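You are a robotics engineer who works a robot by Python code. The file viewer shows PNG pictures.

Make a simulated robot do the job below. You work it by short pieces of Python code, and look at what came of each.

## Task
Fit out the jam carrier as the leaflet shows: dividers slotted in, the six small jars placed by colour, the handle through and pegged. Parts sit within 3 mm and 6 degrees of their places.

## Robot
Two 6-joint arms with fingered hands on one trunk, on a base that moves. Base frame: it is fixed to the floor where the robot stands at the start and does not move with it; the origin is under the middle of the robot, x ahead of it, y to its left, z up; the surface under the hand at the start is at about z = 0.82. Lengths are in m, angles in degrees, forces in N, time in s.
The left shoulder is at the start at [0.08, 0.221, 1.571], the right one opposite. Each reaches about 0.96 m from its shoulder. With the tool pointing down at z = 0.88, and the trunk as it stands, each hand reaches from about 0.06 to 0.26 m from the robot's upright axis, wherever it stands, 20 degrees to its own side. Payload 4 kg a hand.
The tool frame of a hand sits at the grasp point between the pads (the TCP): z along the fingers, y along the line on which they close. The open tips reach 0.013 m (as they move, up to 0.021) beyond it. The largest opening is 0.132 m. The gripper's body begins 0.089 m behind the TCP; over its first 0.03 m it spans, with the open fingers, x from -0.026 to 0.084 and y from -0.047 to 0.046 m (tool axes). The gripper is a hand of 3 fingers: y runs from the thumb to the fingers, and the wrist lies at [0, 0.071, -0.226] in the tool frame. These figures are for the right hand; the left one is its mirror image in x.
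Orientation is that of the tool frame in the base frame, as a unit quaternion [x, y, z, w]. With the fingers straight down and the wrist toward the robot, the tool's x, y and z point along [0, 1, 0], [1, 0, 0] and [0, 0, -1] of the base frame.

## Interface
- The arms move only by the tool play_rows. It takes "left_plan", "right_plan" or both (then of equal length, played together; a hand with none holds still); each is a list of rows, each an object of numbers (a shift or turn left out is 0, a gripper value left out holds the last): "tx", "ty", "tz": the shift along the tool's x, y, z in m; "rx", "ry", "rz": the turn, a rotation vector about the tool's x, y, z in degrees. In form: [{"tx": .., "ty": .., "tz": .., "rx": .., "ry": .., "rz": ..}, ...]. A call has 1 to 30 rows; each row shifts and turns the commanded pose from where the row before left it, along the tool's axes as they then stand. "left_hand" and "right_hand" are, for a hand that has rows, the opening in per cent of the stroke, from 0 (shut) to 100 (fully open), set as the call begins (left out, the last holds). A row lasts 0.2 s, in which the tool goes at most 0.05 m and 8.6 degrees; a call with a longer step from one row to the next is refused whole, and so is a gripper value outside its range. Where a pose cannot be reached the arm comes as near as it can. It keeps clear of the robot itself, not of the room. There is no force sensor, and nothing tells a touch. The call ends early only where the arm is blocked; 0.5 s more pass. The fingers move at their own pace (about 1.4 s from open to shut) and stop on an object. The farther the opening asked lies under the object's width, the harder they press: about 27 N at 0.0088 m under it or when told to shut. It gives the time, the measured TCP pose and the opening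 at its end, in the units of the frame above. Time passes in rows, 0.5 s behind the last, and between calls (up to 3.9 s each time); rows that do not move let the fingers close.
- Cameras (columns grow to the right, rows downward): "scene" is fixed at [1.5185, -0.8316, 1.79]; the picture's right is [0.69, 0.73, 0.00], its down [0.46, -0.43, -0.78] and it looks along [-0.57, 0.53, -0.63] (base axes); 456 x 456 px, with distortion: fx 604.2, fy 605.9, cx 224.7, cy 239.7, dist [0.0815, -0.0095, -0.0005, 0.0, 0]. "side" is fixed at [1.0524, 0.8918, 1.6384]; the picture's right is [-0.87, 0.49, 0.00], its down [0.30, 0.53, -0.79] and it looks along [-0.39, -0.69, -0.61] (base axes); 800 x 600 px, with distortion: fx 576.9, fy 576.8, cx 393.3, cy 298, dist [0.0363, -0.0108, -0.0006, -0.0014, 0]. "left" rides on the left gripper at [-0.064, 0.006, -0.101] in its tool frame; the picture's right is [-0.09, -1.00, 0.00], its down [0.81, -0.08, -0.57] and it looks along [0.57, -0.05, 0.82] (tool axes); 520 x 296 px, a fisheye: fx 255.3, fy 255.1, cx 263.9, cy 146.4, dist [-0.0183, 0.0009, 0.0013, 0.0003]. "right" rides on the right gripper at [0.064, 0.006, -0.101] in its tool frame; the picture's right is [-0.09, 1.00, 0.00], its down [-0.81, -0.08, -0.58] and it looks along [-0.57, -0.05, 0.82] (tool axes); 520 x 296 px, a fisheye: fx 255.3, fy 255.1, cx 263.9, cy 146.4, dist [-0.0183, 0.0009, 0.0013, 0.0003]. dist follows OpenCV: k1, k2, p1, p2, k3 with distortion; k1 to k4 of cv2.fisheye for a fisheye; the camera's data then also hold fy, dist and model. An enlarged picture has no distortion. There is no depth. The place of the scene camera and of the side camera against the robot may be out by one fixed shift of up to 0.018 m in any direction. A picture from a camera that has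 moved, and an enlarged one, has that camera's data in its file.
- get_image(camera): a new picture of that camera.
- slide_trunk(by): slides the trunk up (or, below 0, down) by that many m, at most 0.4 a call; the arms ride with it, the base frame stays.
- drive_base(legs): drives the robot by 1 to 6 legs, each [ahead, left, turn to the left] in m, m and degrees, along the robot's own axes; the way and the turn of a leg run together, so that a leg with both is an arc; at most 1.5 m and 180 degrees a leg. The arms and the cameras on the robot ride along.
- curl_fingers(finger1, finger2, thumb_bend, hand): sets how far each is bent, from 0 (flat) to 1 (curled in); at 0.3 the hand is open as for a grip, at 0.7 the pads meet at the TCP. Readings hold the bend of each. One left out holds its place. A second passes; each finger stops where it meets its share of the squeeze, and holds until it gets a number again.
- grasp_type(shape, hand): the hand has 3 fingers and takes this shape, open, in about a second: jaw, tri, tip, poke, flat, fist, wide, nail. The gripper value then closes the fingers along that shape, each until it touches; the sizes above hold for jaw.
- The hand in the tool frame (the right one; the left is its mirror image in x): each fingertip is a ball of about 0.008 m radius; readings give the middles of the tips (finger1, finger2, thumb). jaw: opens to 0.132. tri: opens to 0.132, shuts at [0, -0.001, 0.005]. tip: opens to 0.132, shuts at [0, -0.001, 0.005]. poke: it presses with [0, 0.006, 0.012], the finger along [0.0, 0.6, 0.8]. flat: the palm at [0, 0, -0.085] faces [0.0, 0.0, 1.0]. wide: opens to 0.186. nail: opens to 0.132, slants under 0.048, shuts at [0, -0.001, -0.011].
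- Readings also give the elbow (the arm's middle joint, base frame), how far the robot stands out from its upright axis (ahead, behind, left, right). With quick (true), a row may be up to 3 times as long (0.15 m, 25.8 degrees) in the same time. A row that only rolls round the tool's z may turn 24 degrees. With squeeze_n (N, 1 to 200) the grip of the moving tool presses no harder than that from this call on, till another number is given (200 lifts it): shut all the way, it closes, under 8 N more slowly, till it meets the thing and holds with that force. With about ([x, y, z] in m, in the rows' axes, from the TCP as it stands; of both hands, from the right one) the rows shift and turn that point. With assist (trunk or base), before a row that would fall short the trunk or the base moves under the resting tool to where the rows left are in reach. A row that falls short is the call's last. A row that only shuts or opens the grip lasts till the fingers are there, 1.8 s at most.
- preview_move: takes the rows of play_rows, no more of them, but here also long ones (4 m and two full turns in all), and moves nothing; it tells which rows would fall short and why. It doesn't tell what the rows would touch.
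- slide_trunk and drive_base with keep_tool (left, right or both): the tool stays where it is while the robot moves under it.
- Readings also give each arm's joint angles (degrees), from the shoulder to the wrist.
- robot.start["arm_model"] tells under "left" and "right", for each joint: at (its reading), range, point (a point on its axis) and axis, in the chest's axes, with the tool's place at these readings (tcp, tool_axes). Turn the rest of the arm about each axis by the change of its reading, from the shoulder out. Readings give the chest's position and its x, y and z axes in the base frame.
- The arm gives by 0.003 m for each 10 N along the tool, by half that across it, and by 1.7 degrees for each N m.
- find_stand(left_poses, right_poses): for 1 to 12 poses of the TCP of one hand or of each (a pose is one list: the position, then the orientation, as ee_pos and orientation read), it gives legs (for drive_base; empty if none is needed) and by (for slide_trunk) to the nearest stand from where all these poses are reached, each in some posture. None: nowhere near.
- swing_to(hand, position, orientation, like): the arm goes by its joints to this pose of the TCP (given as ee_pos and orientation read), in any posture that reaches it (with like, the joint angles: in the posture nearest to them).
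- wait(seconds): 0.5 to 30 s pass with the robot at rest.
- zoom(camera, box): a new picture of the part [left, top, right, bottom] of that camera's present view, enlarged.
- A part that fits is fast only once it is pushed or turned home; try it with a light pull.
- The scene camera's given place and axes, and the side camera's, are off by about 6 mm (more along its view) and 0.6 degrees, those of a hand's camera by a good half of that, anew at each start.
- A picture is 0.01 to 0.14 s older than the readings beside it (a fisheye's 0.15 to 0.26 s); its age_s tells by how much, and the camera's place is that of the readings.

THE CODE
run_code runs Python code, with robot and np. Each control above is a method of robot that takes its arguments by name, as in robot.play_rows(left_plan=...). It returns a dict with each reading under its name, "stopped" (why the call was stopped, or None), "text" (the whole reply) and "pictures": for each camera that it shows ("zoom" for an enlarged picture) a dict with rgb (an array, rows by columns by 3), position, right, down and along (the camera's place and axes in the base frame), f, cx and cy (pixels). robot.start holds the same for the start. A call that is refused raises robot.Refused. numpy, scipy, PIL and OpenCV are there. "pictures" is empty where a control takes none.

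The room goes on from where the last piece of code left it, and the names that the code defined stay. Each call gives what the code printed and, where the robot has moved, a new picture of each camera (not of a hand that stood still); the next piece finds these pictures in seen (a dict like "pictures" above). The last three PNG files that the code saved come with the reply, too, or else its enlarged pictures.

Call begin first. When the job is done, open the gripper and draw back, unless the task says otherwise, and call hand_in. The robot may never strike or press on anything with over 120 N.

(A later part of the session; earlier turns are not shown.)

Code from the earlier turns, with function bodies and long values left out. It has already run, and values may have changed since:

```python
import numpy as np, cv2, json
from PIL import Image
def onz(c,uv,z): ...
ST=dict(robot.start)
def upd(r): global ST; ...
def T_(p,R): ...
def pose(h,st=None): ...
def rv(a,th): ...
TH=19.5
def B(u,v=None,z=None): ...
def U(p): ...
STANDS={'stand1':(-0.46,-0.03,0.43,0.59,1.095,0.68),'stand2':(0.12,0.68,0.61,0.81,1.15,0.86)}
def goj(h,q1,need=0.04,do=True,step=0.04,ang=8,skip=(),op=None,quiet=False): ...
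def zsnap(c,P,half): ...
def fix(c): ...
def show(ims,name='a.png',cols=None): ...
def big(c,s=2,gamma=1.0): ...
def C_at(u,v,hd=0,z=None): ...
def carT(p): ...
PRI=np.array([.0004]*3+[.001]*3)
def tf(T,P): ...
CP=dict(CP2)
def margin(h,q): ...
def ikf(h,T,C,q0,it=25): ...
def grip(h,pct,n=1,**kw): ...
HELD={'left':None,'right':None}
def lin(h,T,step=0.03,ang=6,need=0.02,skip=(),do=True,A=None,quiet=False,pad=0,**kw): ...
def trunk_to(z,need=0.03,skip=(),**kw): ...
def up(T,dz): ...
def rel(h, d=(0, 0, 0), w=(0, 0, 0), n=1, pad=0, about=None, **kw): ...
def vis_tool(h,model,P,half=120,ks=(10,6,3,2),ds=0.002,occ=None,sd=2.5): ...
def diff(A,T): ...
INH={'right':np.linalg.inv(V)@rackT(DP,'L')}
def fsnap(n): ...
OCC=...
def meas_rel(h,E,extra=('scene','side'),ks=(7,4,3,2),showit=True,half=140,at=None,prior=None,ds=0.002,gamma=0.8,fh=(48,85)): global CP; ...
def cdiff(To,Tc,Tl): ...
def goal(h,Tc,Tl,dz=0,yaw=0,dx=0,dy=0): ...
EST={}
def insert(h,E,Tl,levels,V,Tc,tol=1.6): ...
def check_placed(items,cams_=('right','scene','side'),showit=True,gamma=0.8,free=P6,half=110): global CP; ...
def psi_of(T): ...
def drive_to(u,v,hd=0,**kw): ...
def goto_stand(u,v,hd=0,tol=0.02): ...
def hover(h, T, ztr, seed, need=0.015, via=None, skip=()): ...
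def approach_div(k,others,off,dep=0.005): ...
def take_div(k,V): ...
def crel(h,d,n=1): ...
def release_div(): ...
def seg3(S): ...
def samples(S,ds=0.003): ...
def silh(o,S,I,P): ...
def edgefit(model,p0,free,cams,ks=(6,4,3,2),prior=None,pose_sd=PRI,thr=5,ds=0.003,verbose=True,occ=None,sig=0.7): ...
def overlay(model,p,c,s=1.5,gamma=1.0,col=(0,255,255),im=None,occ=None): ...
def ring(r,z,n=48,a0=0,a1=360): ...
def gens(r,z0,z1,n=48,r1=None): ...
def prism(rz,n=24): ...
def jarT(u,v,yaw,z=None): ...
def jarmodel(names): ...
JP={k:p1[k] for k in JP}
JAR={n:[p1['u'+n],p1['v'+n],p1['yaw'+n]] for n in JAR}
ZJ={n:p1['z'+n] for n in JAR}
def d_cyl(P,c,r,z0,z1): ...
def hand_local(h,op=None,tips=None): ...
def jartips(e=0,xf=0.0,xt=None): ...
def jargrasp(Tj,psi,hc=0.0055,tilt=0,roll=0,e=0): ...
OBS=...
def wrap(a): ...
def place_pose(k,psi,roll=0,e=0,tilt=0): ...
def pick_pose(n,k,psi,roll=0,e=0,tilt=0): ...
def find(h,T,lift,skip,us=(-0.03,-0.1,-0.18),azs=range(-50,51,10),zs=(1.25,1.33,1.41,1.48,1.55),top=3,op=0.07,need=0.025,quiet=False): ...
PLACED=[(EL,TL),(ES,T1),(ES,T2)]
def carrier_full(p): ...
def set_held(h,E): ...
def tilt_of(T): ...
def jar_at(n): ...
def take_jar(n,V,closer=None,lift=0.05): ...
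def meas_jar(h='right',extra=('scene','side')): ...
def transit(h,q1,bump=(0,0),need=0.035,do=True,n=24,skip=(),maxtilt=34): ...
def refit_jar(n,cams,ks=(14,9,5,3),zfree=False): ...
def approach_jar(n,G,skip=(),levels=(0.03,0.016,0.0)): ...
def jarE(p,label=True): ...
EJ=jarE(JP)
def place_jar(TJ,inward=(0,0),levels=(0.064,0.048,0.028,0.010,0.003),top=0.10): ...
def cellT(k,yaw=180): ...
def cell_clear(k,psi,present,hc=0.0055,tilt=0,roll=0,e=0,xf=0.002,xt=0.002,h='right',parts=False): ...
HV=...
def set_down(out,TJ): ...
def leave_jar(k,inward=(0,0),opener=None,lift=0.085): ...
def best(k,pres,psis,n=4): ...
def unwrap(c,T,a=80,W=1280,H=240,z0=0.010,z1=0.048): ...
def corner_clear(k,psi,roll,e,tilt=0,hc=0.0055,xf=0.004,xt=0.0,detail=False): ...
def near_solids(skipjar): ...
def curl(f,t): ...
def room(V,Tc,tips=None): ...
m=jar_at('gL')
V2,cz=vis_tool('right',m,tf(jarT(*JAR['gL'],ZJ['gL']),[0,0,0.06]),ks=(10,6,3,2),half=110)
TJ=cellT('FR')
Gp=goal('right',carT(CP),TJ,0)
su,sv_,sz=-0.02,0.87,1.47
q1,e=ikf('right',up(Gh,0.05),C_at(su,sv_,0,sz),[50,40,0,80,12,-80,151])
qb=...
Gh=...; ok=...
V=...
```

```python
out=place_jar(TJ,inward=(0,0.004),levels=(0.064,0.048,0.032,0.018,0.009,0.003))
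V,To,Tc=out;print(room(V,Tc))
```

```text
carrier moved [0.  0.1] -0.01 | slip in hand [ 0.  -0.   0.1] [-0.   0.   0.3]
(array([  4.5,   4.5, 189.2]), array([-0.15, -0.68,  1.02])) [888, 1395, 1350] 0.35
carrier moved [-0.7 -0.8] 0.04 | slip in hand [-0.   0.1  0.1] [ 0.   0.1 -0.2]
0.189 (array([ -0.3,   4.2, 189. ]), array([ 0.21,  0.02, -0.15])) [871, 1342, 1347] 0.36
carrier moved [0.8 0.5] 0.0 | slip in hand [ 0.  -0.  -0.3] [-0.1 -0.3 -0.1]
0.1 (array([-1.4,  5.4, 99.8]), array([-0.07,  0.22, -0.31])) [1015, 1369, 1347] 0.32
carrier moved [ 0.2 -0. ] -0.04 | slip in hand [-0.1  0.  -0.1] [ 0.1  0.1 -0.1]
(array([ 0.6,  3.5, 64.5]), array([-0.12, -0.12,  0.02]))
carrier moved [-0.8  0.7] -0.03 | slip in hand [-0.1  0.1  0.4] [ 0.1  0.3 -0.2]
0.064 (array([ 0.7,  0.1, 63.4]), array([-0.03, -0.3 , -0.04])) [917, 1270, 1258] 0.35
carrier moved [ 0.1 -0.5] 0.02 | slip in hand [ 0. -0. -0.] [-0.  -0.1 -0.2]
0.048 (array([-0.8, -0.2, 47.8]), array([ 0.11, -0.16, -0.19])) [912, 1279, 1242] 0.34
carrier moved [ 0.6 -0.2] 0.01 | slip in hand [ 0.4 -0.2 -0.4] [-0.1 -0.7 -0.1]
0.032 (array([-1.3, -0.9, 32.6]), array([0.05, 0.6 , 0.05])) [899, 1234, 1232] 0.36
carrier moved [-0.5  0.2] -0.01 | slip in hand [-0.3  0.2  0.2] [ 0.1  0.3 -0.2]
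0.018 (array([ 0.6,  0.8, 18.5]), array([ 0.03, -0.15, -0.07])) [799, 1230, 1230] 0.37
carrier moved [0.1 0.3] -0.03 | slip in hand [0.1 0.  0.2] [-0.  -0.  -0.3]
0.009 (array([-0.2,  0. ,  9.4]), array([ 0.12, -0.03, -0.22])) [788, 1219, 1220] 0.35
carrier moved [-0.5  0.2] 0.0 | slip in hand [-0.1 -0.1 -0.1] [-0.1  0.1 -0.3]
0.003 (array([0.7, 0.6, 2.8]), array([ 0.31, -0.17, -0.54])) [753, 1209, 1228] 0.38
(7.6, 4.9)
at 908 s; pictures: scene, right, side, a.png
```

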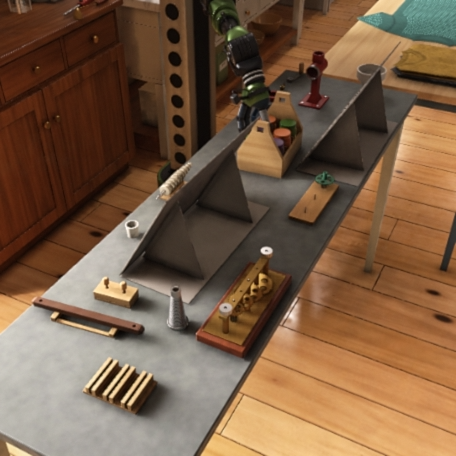

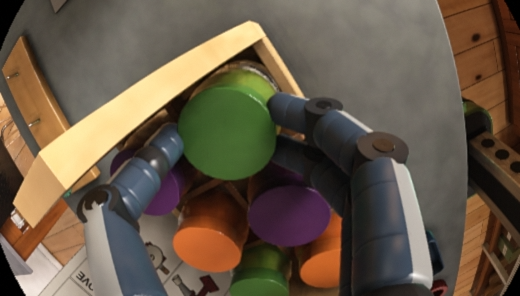

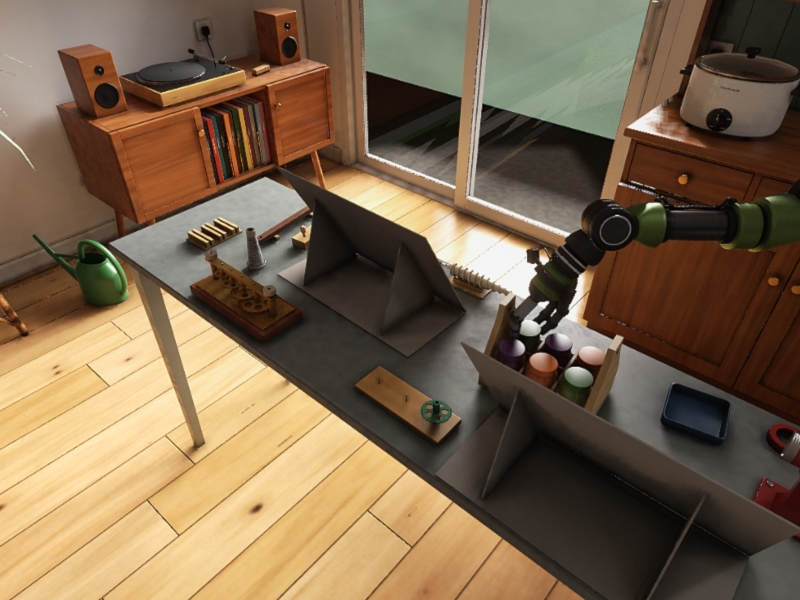

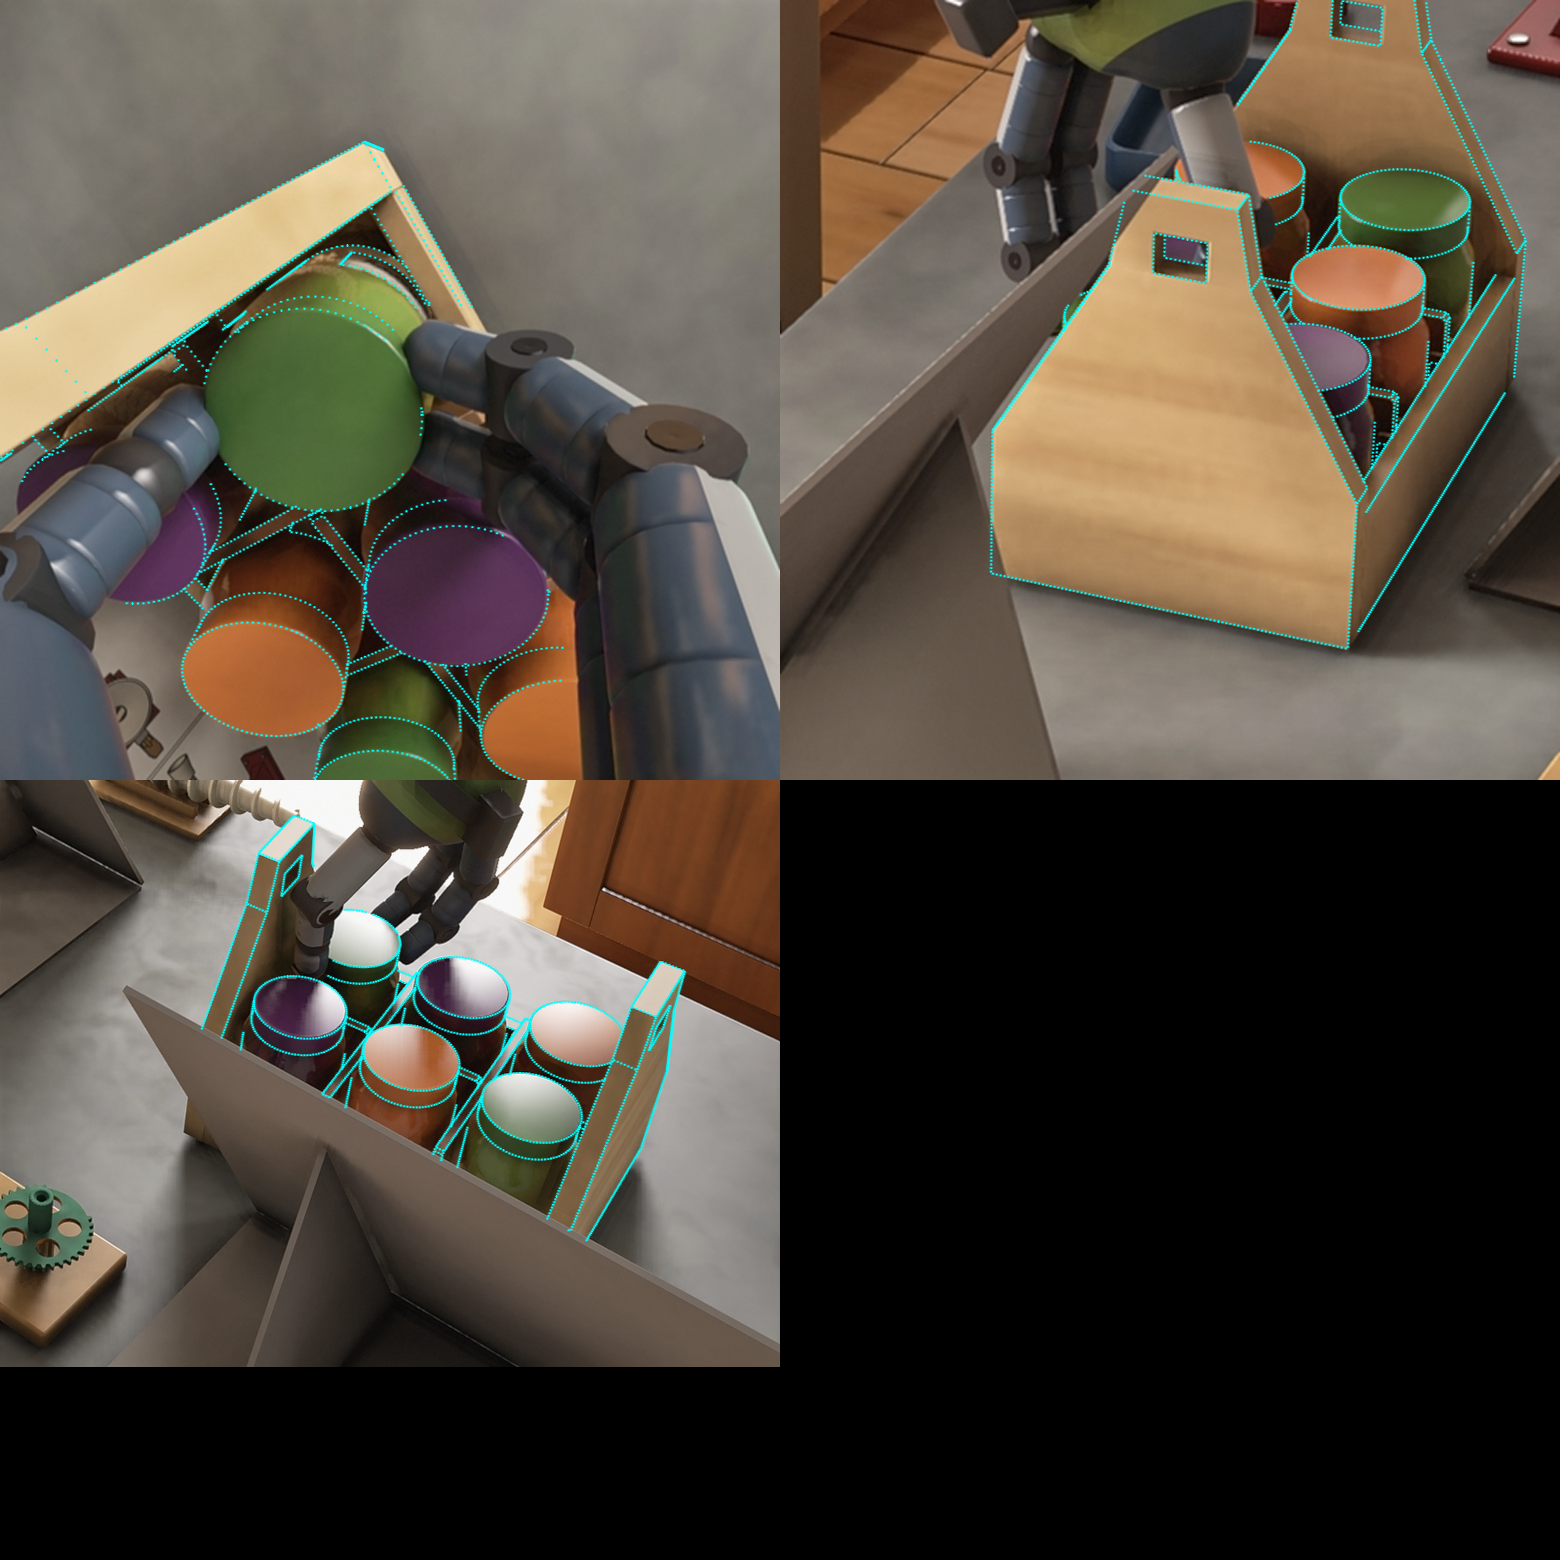

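```python
out=set_down(out,TJ);d=cdiff(out[1],out[2],TJ);V,To,Tc=out
print('lid in hand',np.round(tf(INH['right'],[0,0,JP['Hj']-0.0055])*1e3,1),room(V,Tc,[[0.012,0.017,0.005],[-0.012,0.017,0.005],[0,-0.0522,0.004]]))
if d[0][2]<0.8 and np.abs(d[0][:2]).max()<1.6:
    curl(0.67,0.46);curl(0.64,0.44)
    HELD['right']=None;EST['right']=None
    V,To,Tc=meas_rel('right',EJ,showit=False,prior=dict(yaw=0.2));print(cdiff(To,Tc,TJ),room(V,Tc))
    crel('right',(0,0,0.014),n=4);crel('right',(-0.002,0.005,0.02),n=4);crel('right',(-0.002,0.004,0.06),n=4)
    p=check_placed([(EJ,cellT('FR'))]);N=cellT('FR');N[:3,3]+=[p['x0'],p['y0'],p['z0']];PLACED.append((EJ,N))
```

```text
carrier moved [-0.  -1.4] 0.07 | slip in hand [-0.4 -1.2 -0.1] [-0.9  0.1 -0.3]
(array([-0.6,  1. ,  0.4]), array([ 0.56,  0.15, -0.47])) [776, 1215, 1232] 0.36
lid in hand [  1.  -17.1   5.2] (5.7, 2.3)
curl 0.67 0.46 [0.67, 0.67, 0.45] [[0.0119, 0.0136, 0.0058], [-0.0117, 0.0147, 0.0064], [-0.0002, -0.0485, 0.0037]]
curl 0.64 0.44 [0.64, 0.64, 0.44] [[0.0123, 0.0191, 0.0058], [-0.012, 0.0166, 0.0062], [-0.0001, -0.0519, 0.0043]]
carrier moved [0.3 0.8] -0.04 | slip in hand [0.1 0.  1.2] [ 0.2  0.2 -0.2]
(array([-0.5,  0.8,  0.4]), array([ 0.37,  0.02, -0.65])) (5.7, 1.8)
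carrier 0.5307 0.2087 5.1
 item 0 {'x': -0.9, 'y': 0.9, 'z': 0.3, 'rol': 0.3, 'pit': 0.1, 'yaw': -0.9}
at 917 s; pictures: scene, right, side, a.png
```

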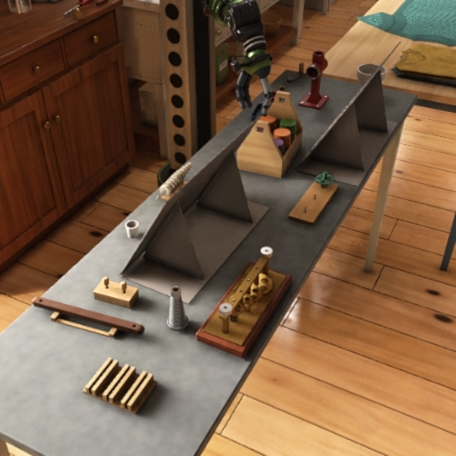

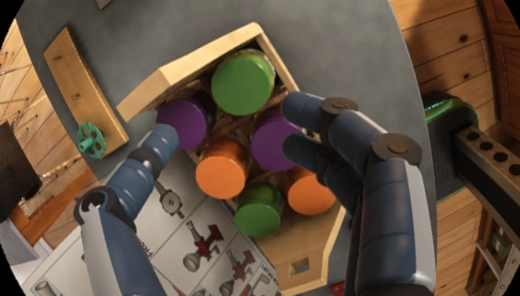

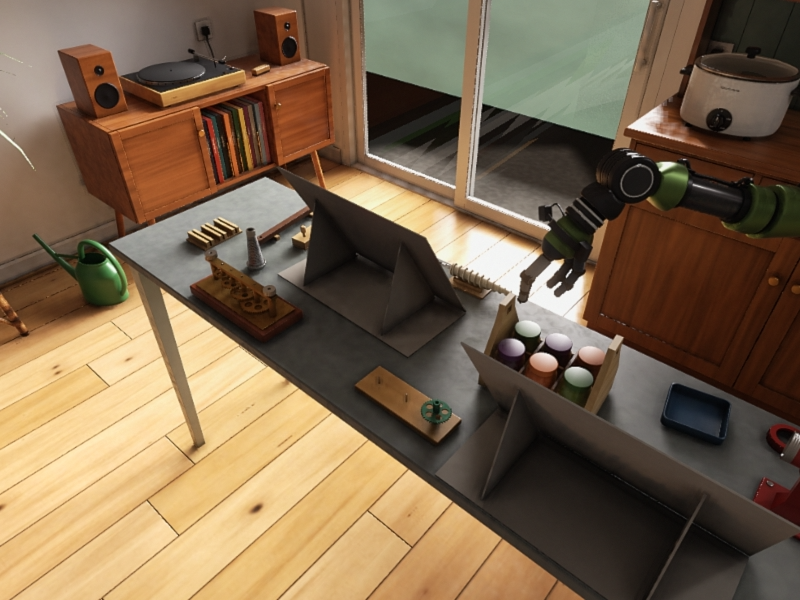

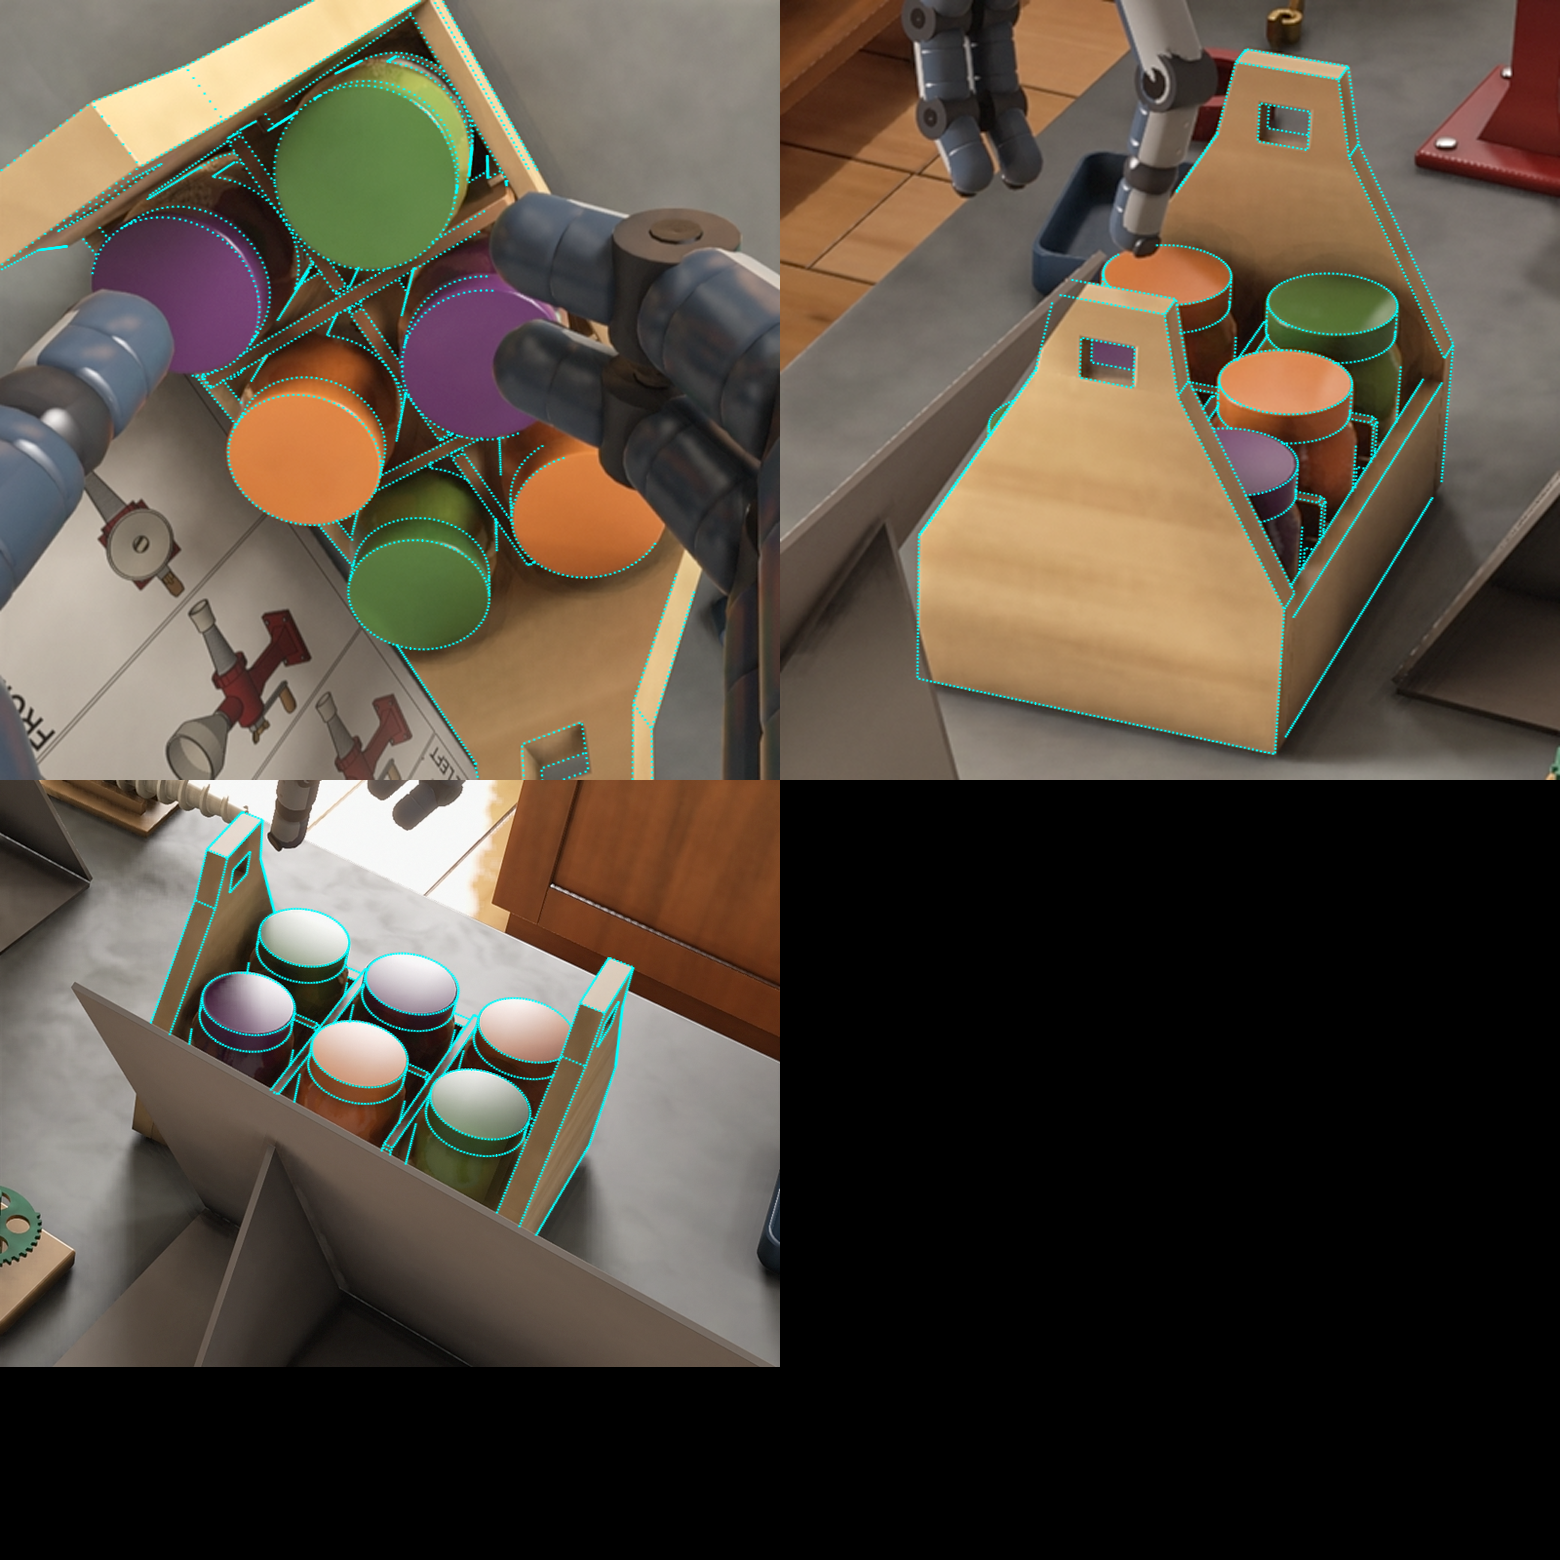

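```python
ok=trunk_to(1.585,need=0.0,skip=('carrier',))
ok=ok and lin('right',up(pose('right'),1.24-pose('right')[2,3]),skip=('carrier',))
grip('right',100)
print(STANDS)
import os;print([f for f in os.listdir('.') if 'zoom' not in f][:50])
```

```text
trunk 1.5823 clear 0.171
lin rows 5 margin 21 clear 0.188 ('stand1', np.int64(49)) [ 50.  37.   0.  86.  12. -82. 151.]
  err mm/deg (array([ 0. ,  0.1, -1.5]), array([0., 0., 0.]))
{'stand1': (-0.46, -0.035, 0.428, 0.587, 1.092, 0.68), 'stand2': (0.16, 0.62, 0.63, 0.785, 1.1, 0.86)}
['now.json', '.link', 'leaf.png', '.new', 'a.png', '.mark', '.shown', 'printed.txt', 'pics', 'b.png']
at 922 s; pictures: scene, right, left, side
```

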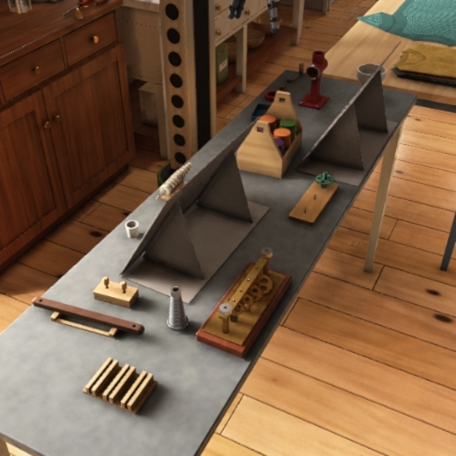

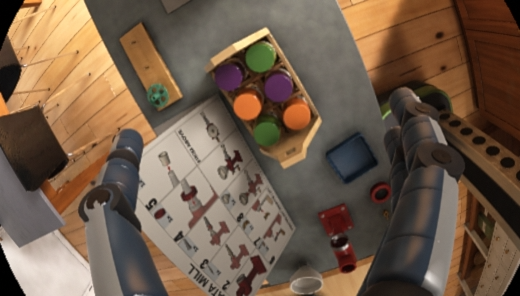

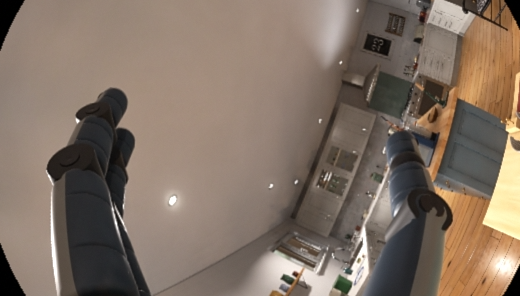

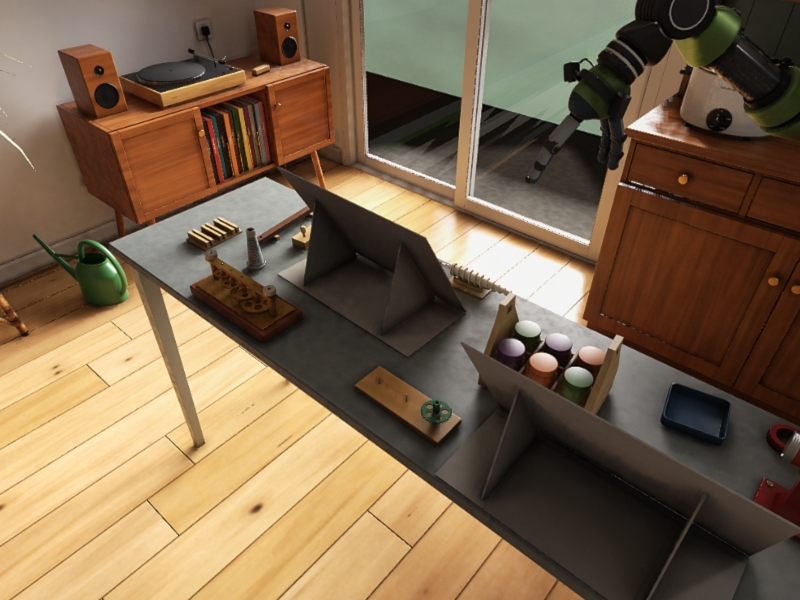

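```python
im=np.array(Image.open('leaf.png'));print(im.shape);Image.fromarray(im).save('b.png')
cs=fsnap('scene');cd=fsnap('side')
ims=[big(zsnap(cs,B(0.345,-0.613,0.845),14),1.4,0.8),big(zsnap(cs,B(0.57,-0.587,0.845),14),1.4,0.8),big(zsnap(cs,B(0.465,-0.512,0.865),22),1.4,0.8),big(zsnap(cs,B(0.46,-0.6,0.84),62),1.4,0.8)]
show(ims,'a.png',cols=2)
```

```text
(1300, 1600, 3)
at 922 s; pictures: b.png, a.png
```

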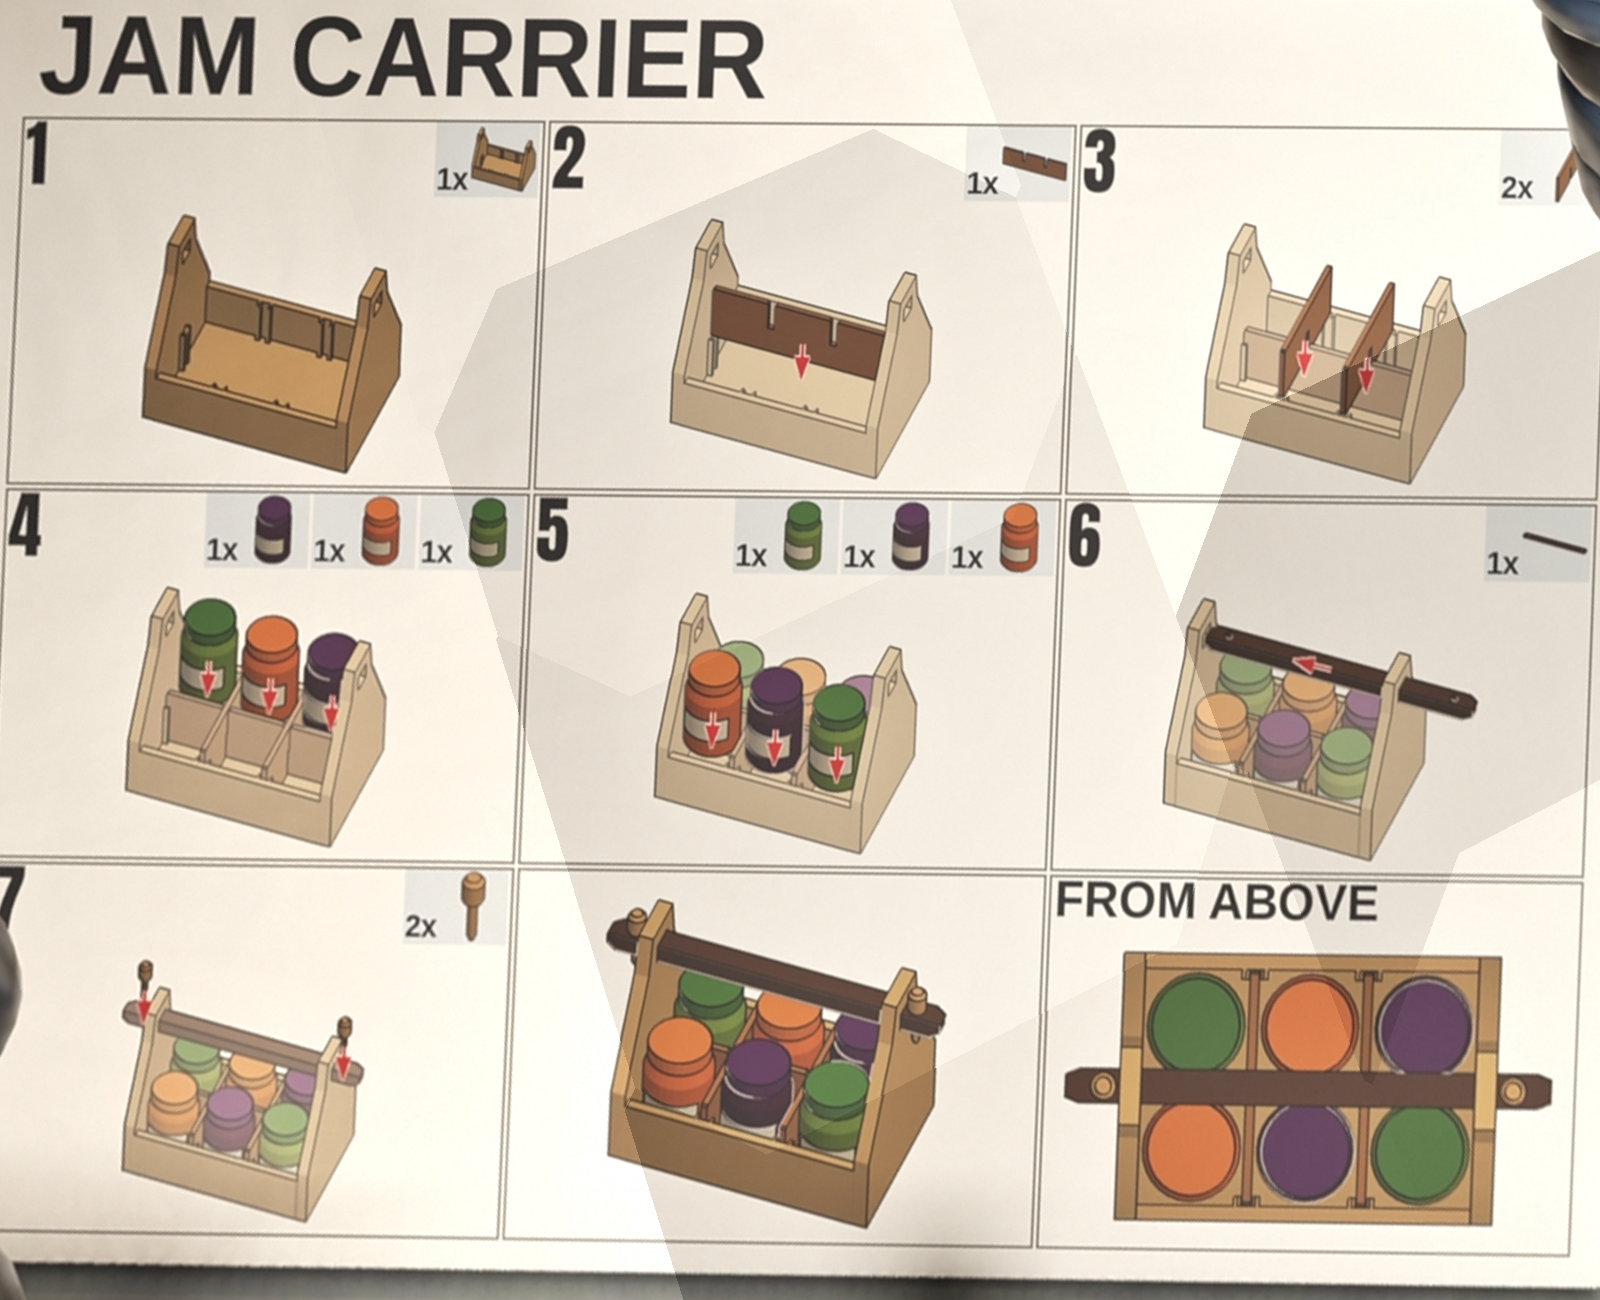

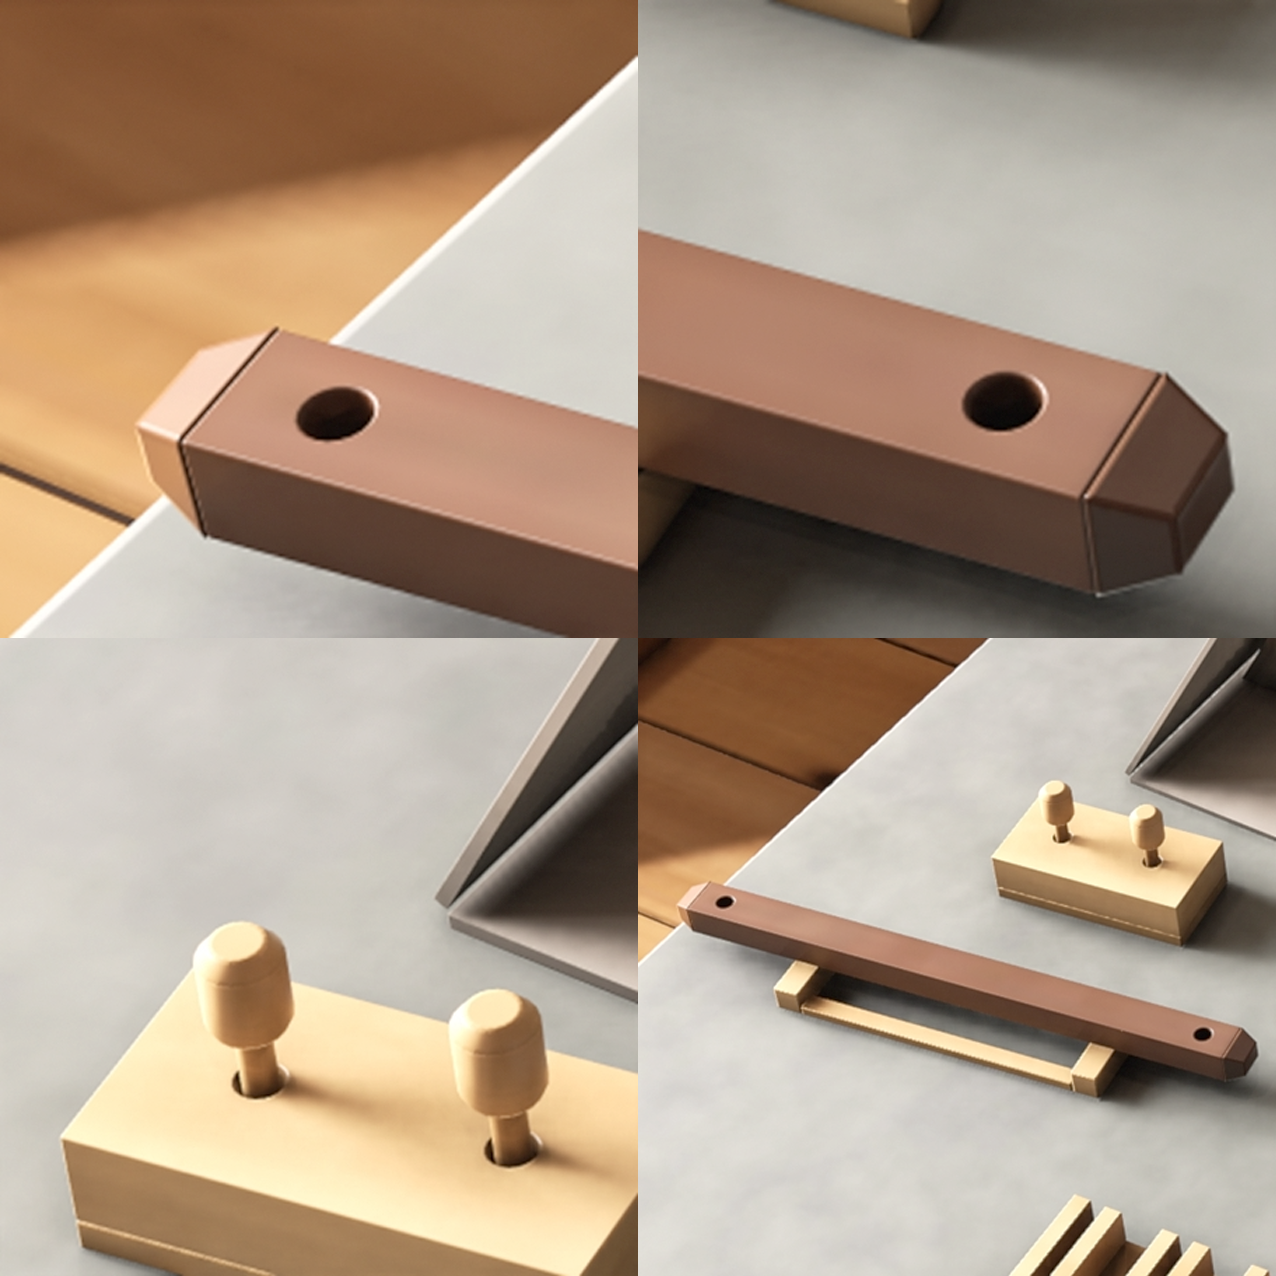

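```python
def handleE(p):
    a,b,w,h,wt,ht=p['La'],p['Lb'],p['w'],p['h'],p['wt'],p['ht'];S=[]
    sq=lambda x,y,z:np.array([[x,-y,-z],[x,y,-z],[x,y,z],[x,-y,z]])
    R=[sq(-b,wt,ht),sq(-a,w,h),sq(a,w,h),sq(b,wt,ht)]
    for r in R: S+=[(r[i],r[(i+1)%4]) for i in range(4)]
    for r,s in zip(R[:-1],R[1:]): S+=[(r[i],s[i]) for i in range(4)]
    S=seg3(S)
    for s in(-1,1): S=np.vstack([S,ring(p['rh'],h,20)+[s*p['xh'],0,0]])
    return S,[np.vstack(R)]
def handleT(p): return T_(B(p['u'],p['v'],p['z']),rv([0,0,1],np.radians(TH+p['yaw']))@rv([0,1,0],np.radians(p['pit'])))
def handlem(p):
    E=handleE(p);T=handleT(p);return tf(T,E[0]),[tf(T,V) for V in E[1]]
print(TH)
zs_=[fix(zsnap(cs,B(0.345,-0.613,0.845),14)),fix(zsnap(cs,B(0.57,-0.587,0.845),14))]
A=U(onz(zs_[0],np.array([337,413])/1.4,0.845));Bb=U(onz(zs_[1],np.array([367,401])/1.4,0.845));print(A,Bb,np.linalg.norm(A-Bb))
HP=dict(u=(A[0]+Bb[0])/2,v=(A[1]+Bb[1])/2,z=0.8385,yaw=np.degrees(np.arctan2(Bb[1]-A[1],Bb[0]-A[0])),pit=0,La=0.126,Lb=0.134,w=0.009,h=0.0065,wt=0.0055,ht=0.0035,xh=np.linalg.norm(A-Bb)/2,rh=0.0035)
hc=zs_+[fix(zsnap(cs,B(0.46,-0.6,0.84),62)),fix(zsnap(cd,B(0.52,-0.595,0.84),45)),fix(HV[1][1][0])]
show([overlay(handlem,HP,c_,620/c_['rgb'].shape[1],0.8,occ=OCC) for c_ in hc],cols=3)
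```

```text
19.5
[ 0.3435 -0.6119  0.845 ] [ 0.5685 -0.5839  0.845 ] 0.226657817117891
at 922 s; pictures: a.png
```

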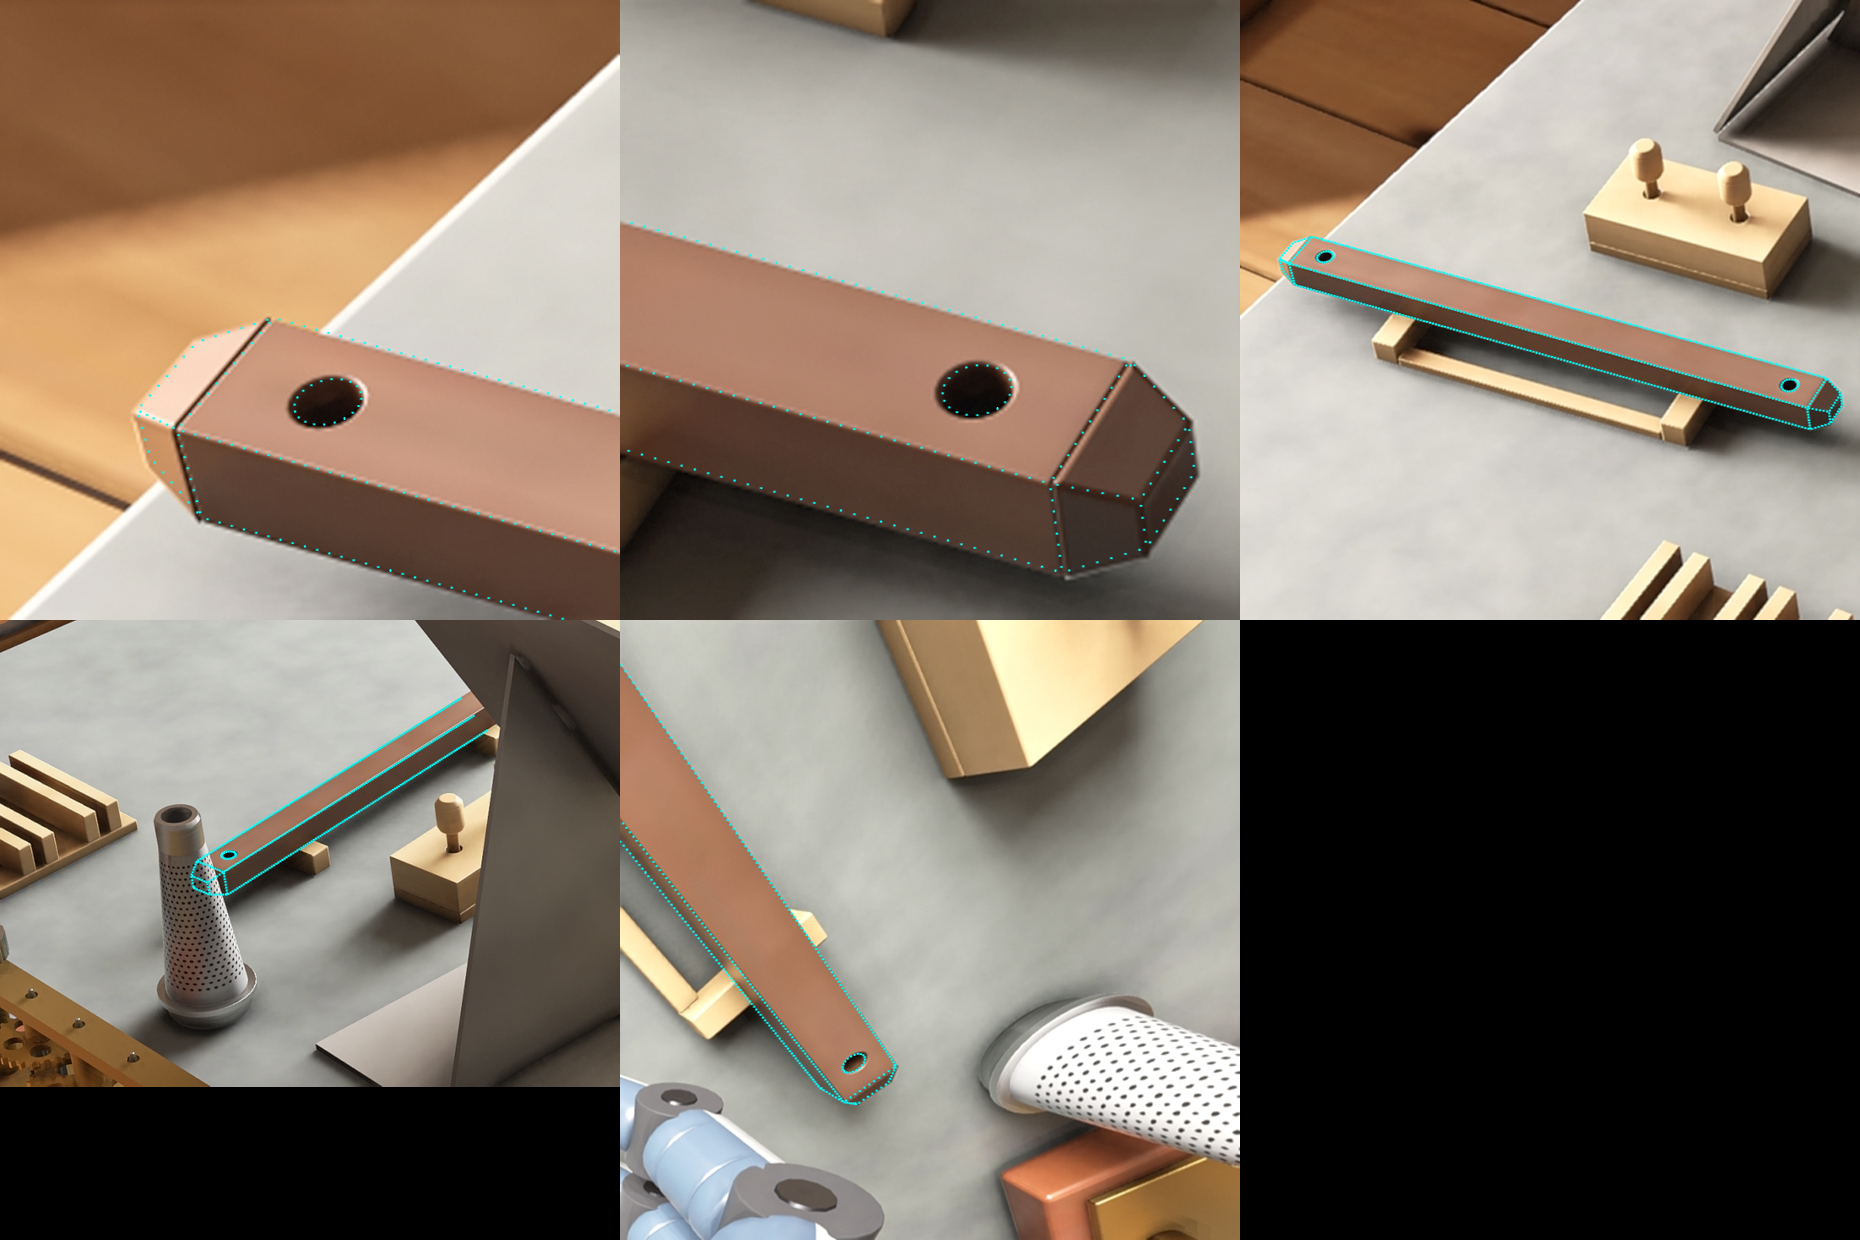

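```python
HP,cs_=edgefit(handlem,HP,[k for k in HP if k!='pit'],hc,ks=(10,6,4,3),ds=0.0012,pose_sd=PRI*0.3,occ=OCC)
ims=[overlay(handlem,HP,c_,620/c_['rgb'].shape[1],0.8,occ=OCC) for c_ in cs_[:2]]
# pegs: frame at the top of the head, z up
def pegE(p):
    r,rt,rs,ht,hb,hh,Ls=p['r'],p['rt'],p['rs'],p['ht'],p['hb'],p['hh'],p['Ls']
    S=np.vstack([ring(rt,0,24),ring(r,-ht,24),ring(r,-hb,24),gens(r,-hb,-ht),gens(rs,-hh-Ls,-hh)])
    return S,[prism([(rt,0),(r,-ht),(r,-hb),(p['rb'],-hh)]),prism([(rs,-hh),(rs,-hh-Ls)])]
def pegsm(p):
    E=pegE(p);S=[];so=[]
    for i in '01':
        T=T_(B(p['u'+i],p['v'+i],p['z']),np.eye(3));S.append(tf(T,E[0]));so+=[tf(T,V) for V in E[1]]
    return np.vstack(S),so
pc=[fix(zsnap(cs,B(0.445,-0.515,0.86),12)),fix(zsnap(cs,B(0.485,-0.51,0.86),12)),fix(zsnap(cd,B(0.485,-0.51,0.86),16))]
show(ims+[big(c_,620/c_['rgb'].shape[1],1.0) for c_ in pc],cols=3)
```

```text
pts [194, 221, 807, 573, 400] med px 0.20 {'u': (0.456, 0.0002), 'v': (-0.5977, 0.0002), 'z': (0.8382, 0.0002), 'yaw': (7.164, 0.0172), 'La': (0.1267, 0.0), 'Lb': (0.1339, 0.0001), 'w': (0.0089, 0.0), 'h': (0.0068, 0.0), 'wt': (0.0059, 0.0001), 'ht': (0.0044, 0.0001), 'xh': (0.1132, 0.0001), 'rh': (0.0038, 0.0)}
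at 922 s; pictures: a.png
```

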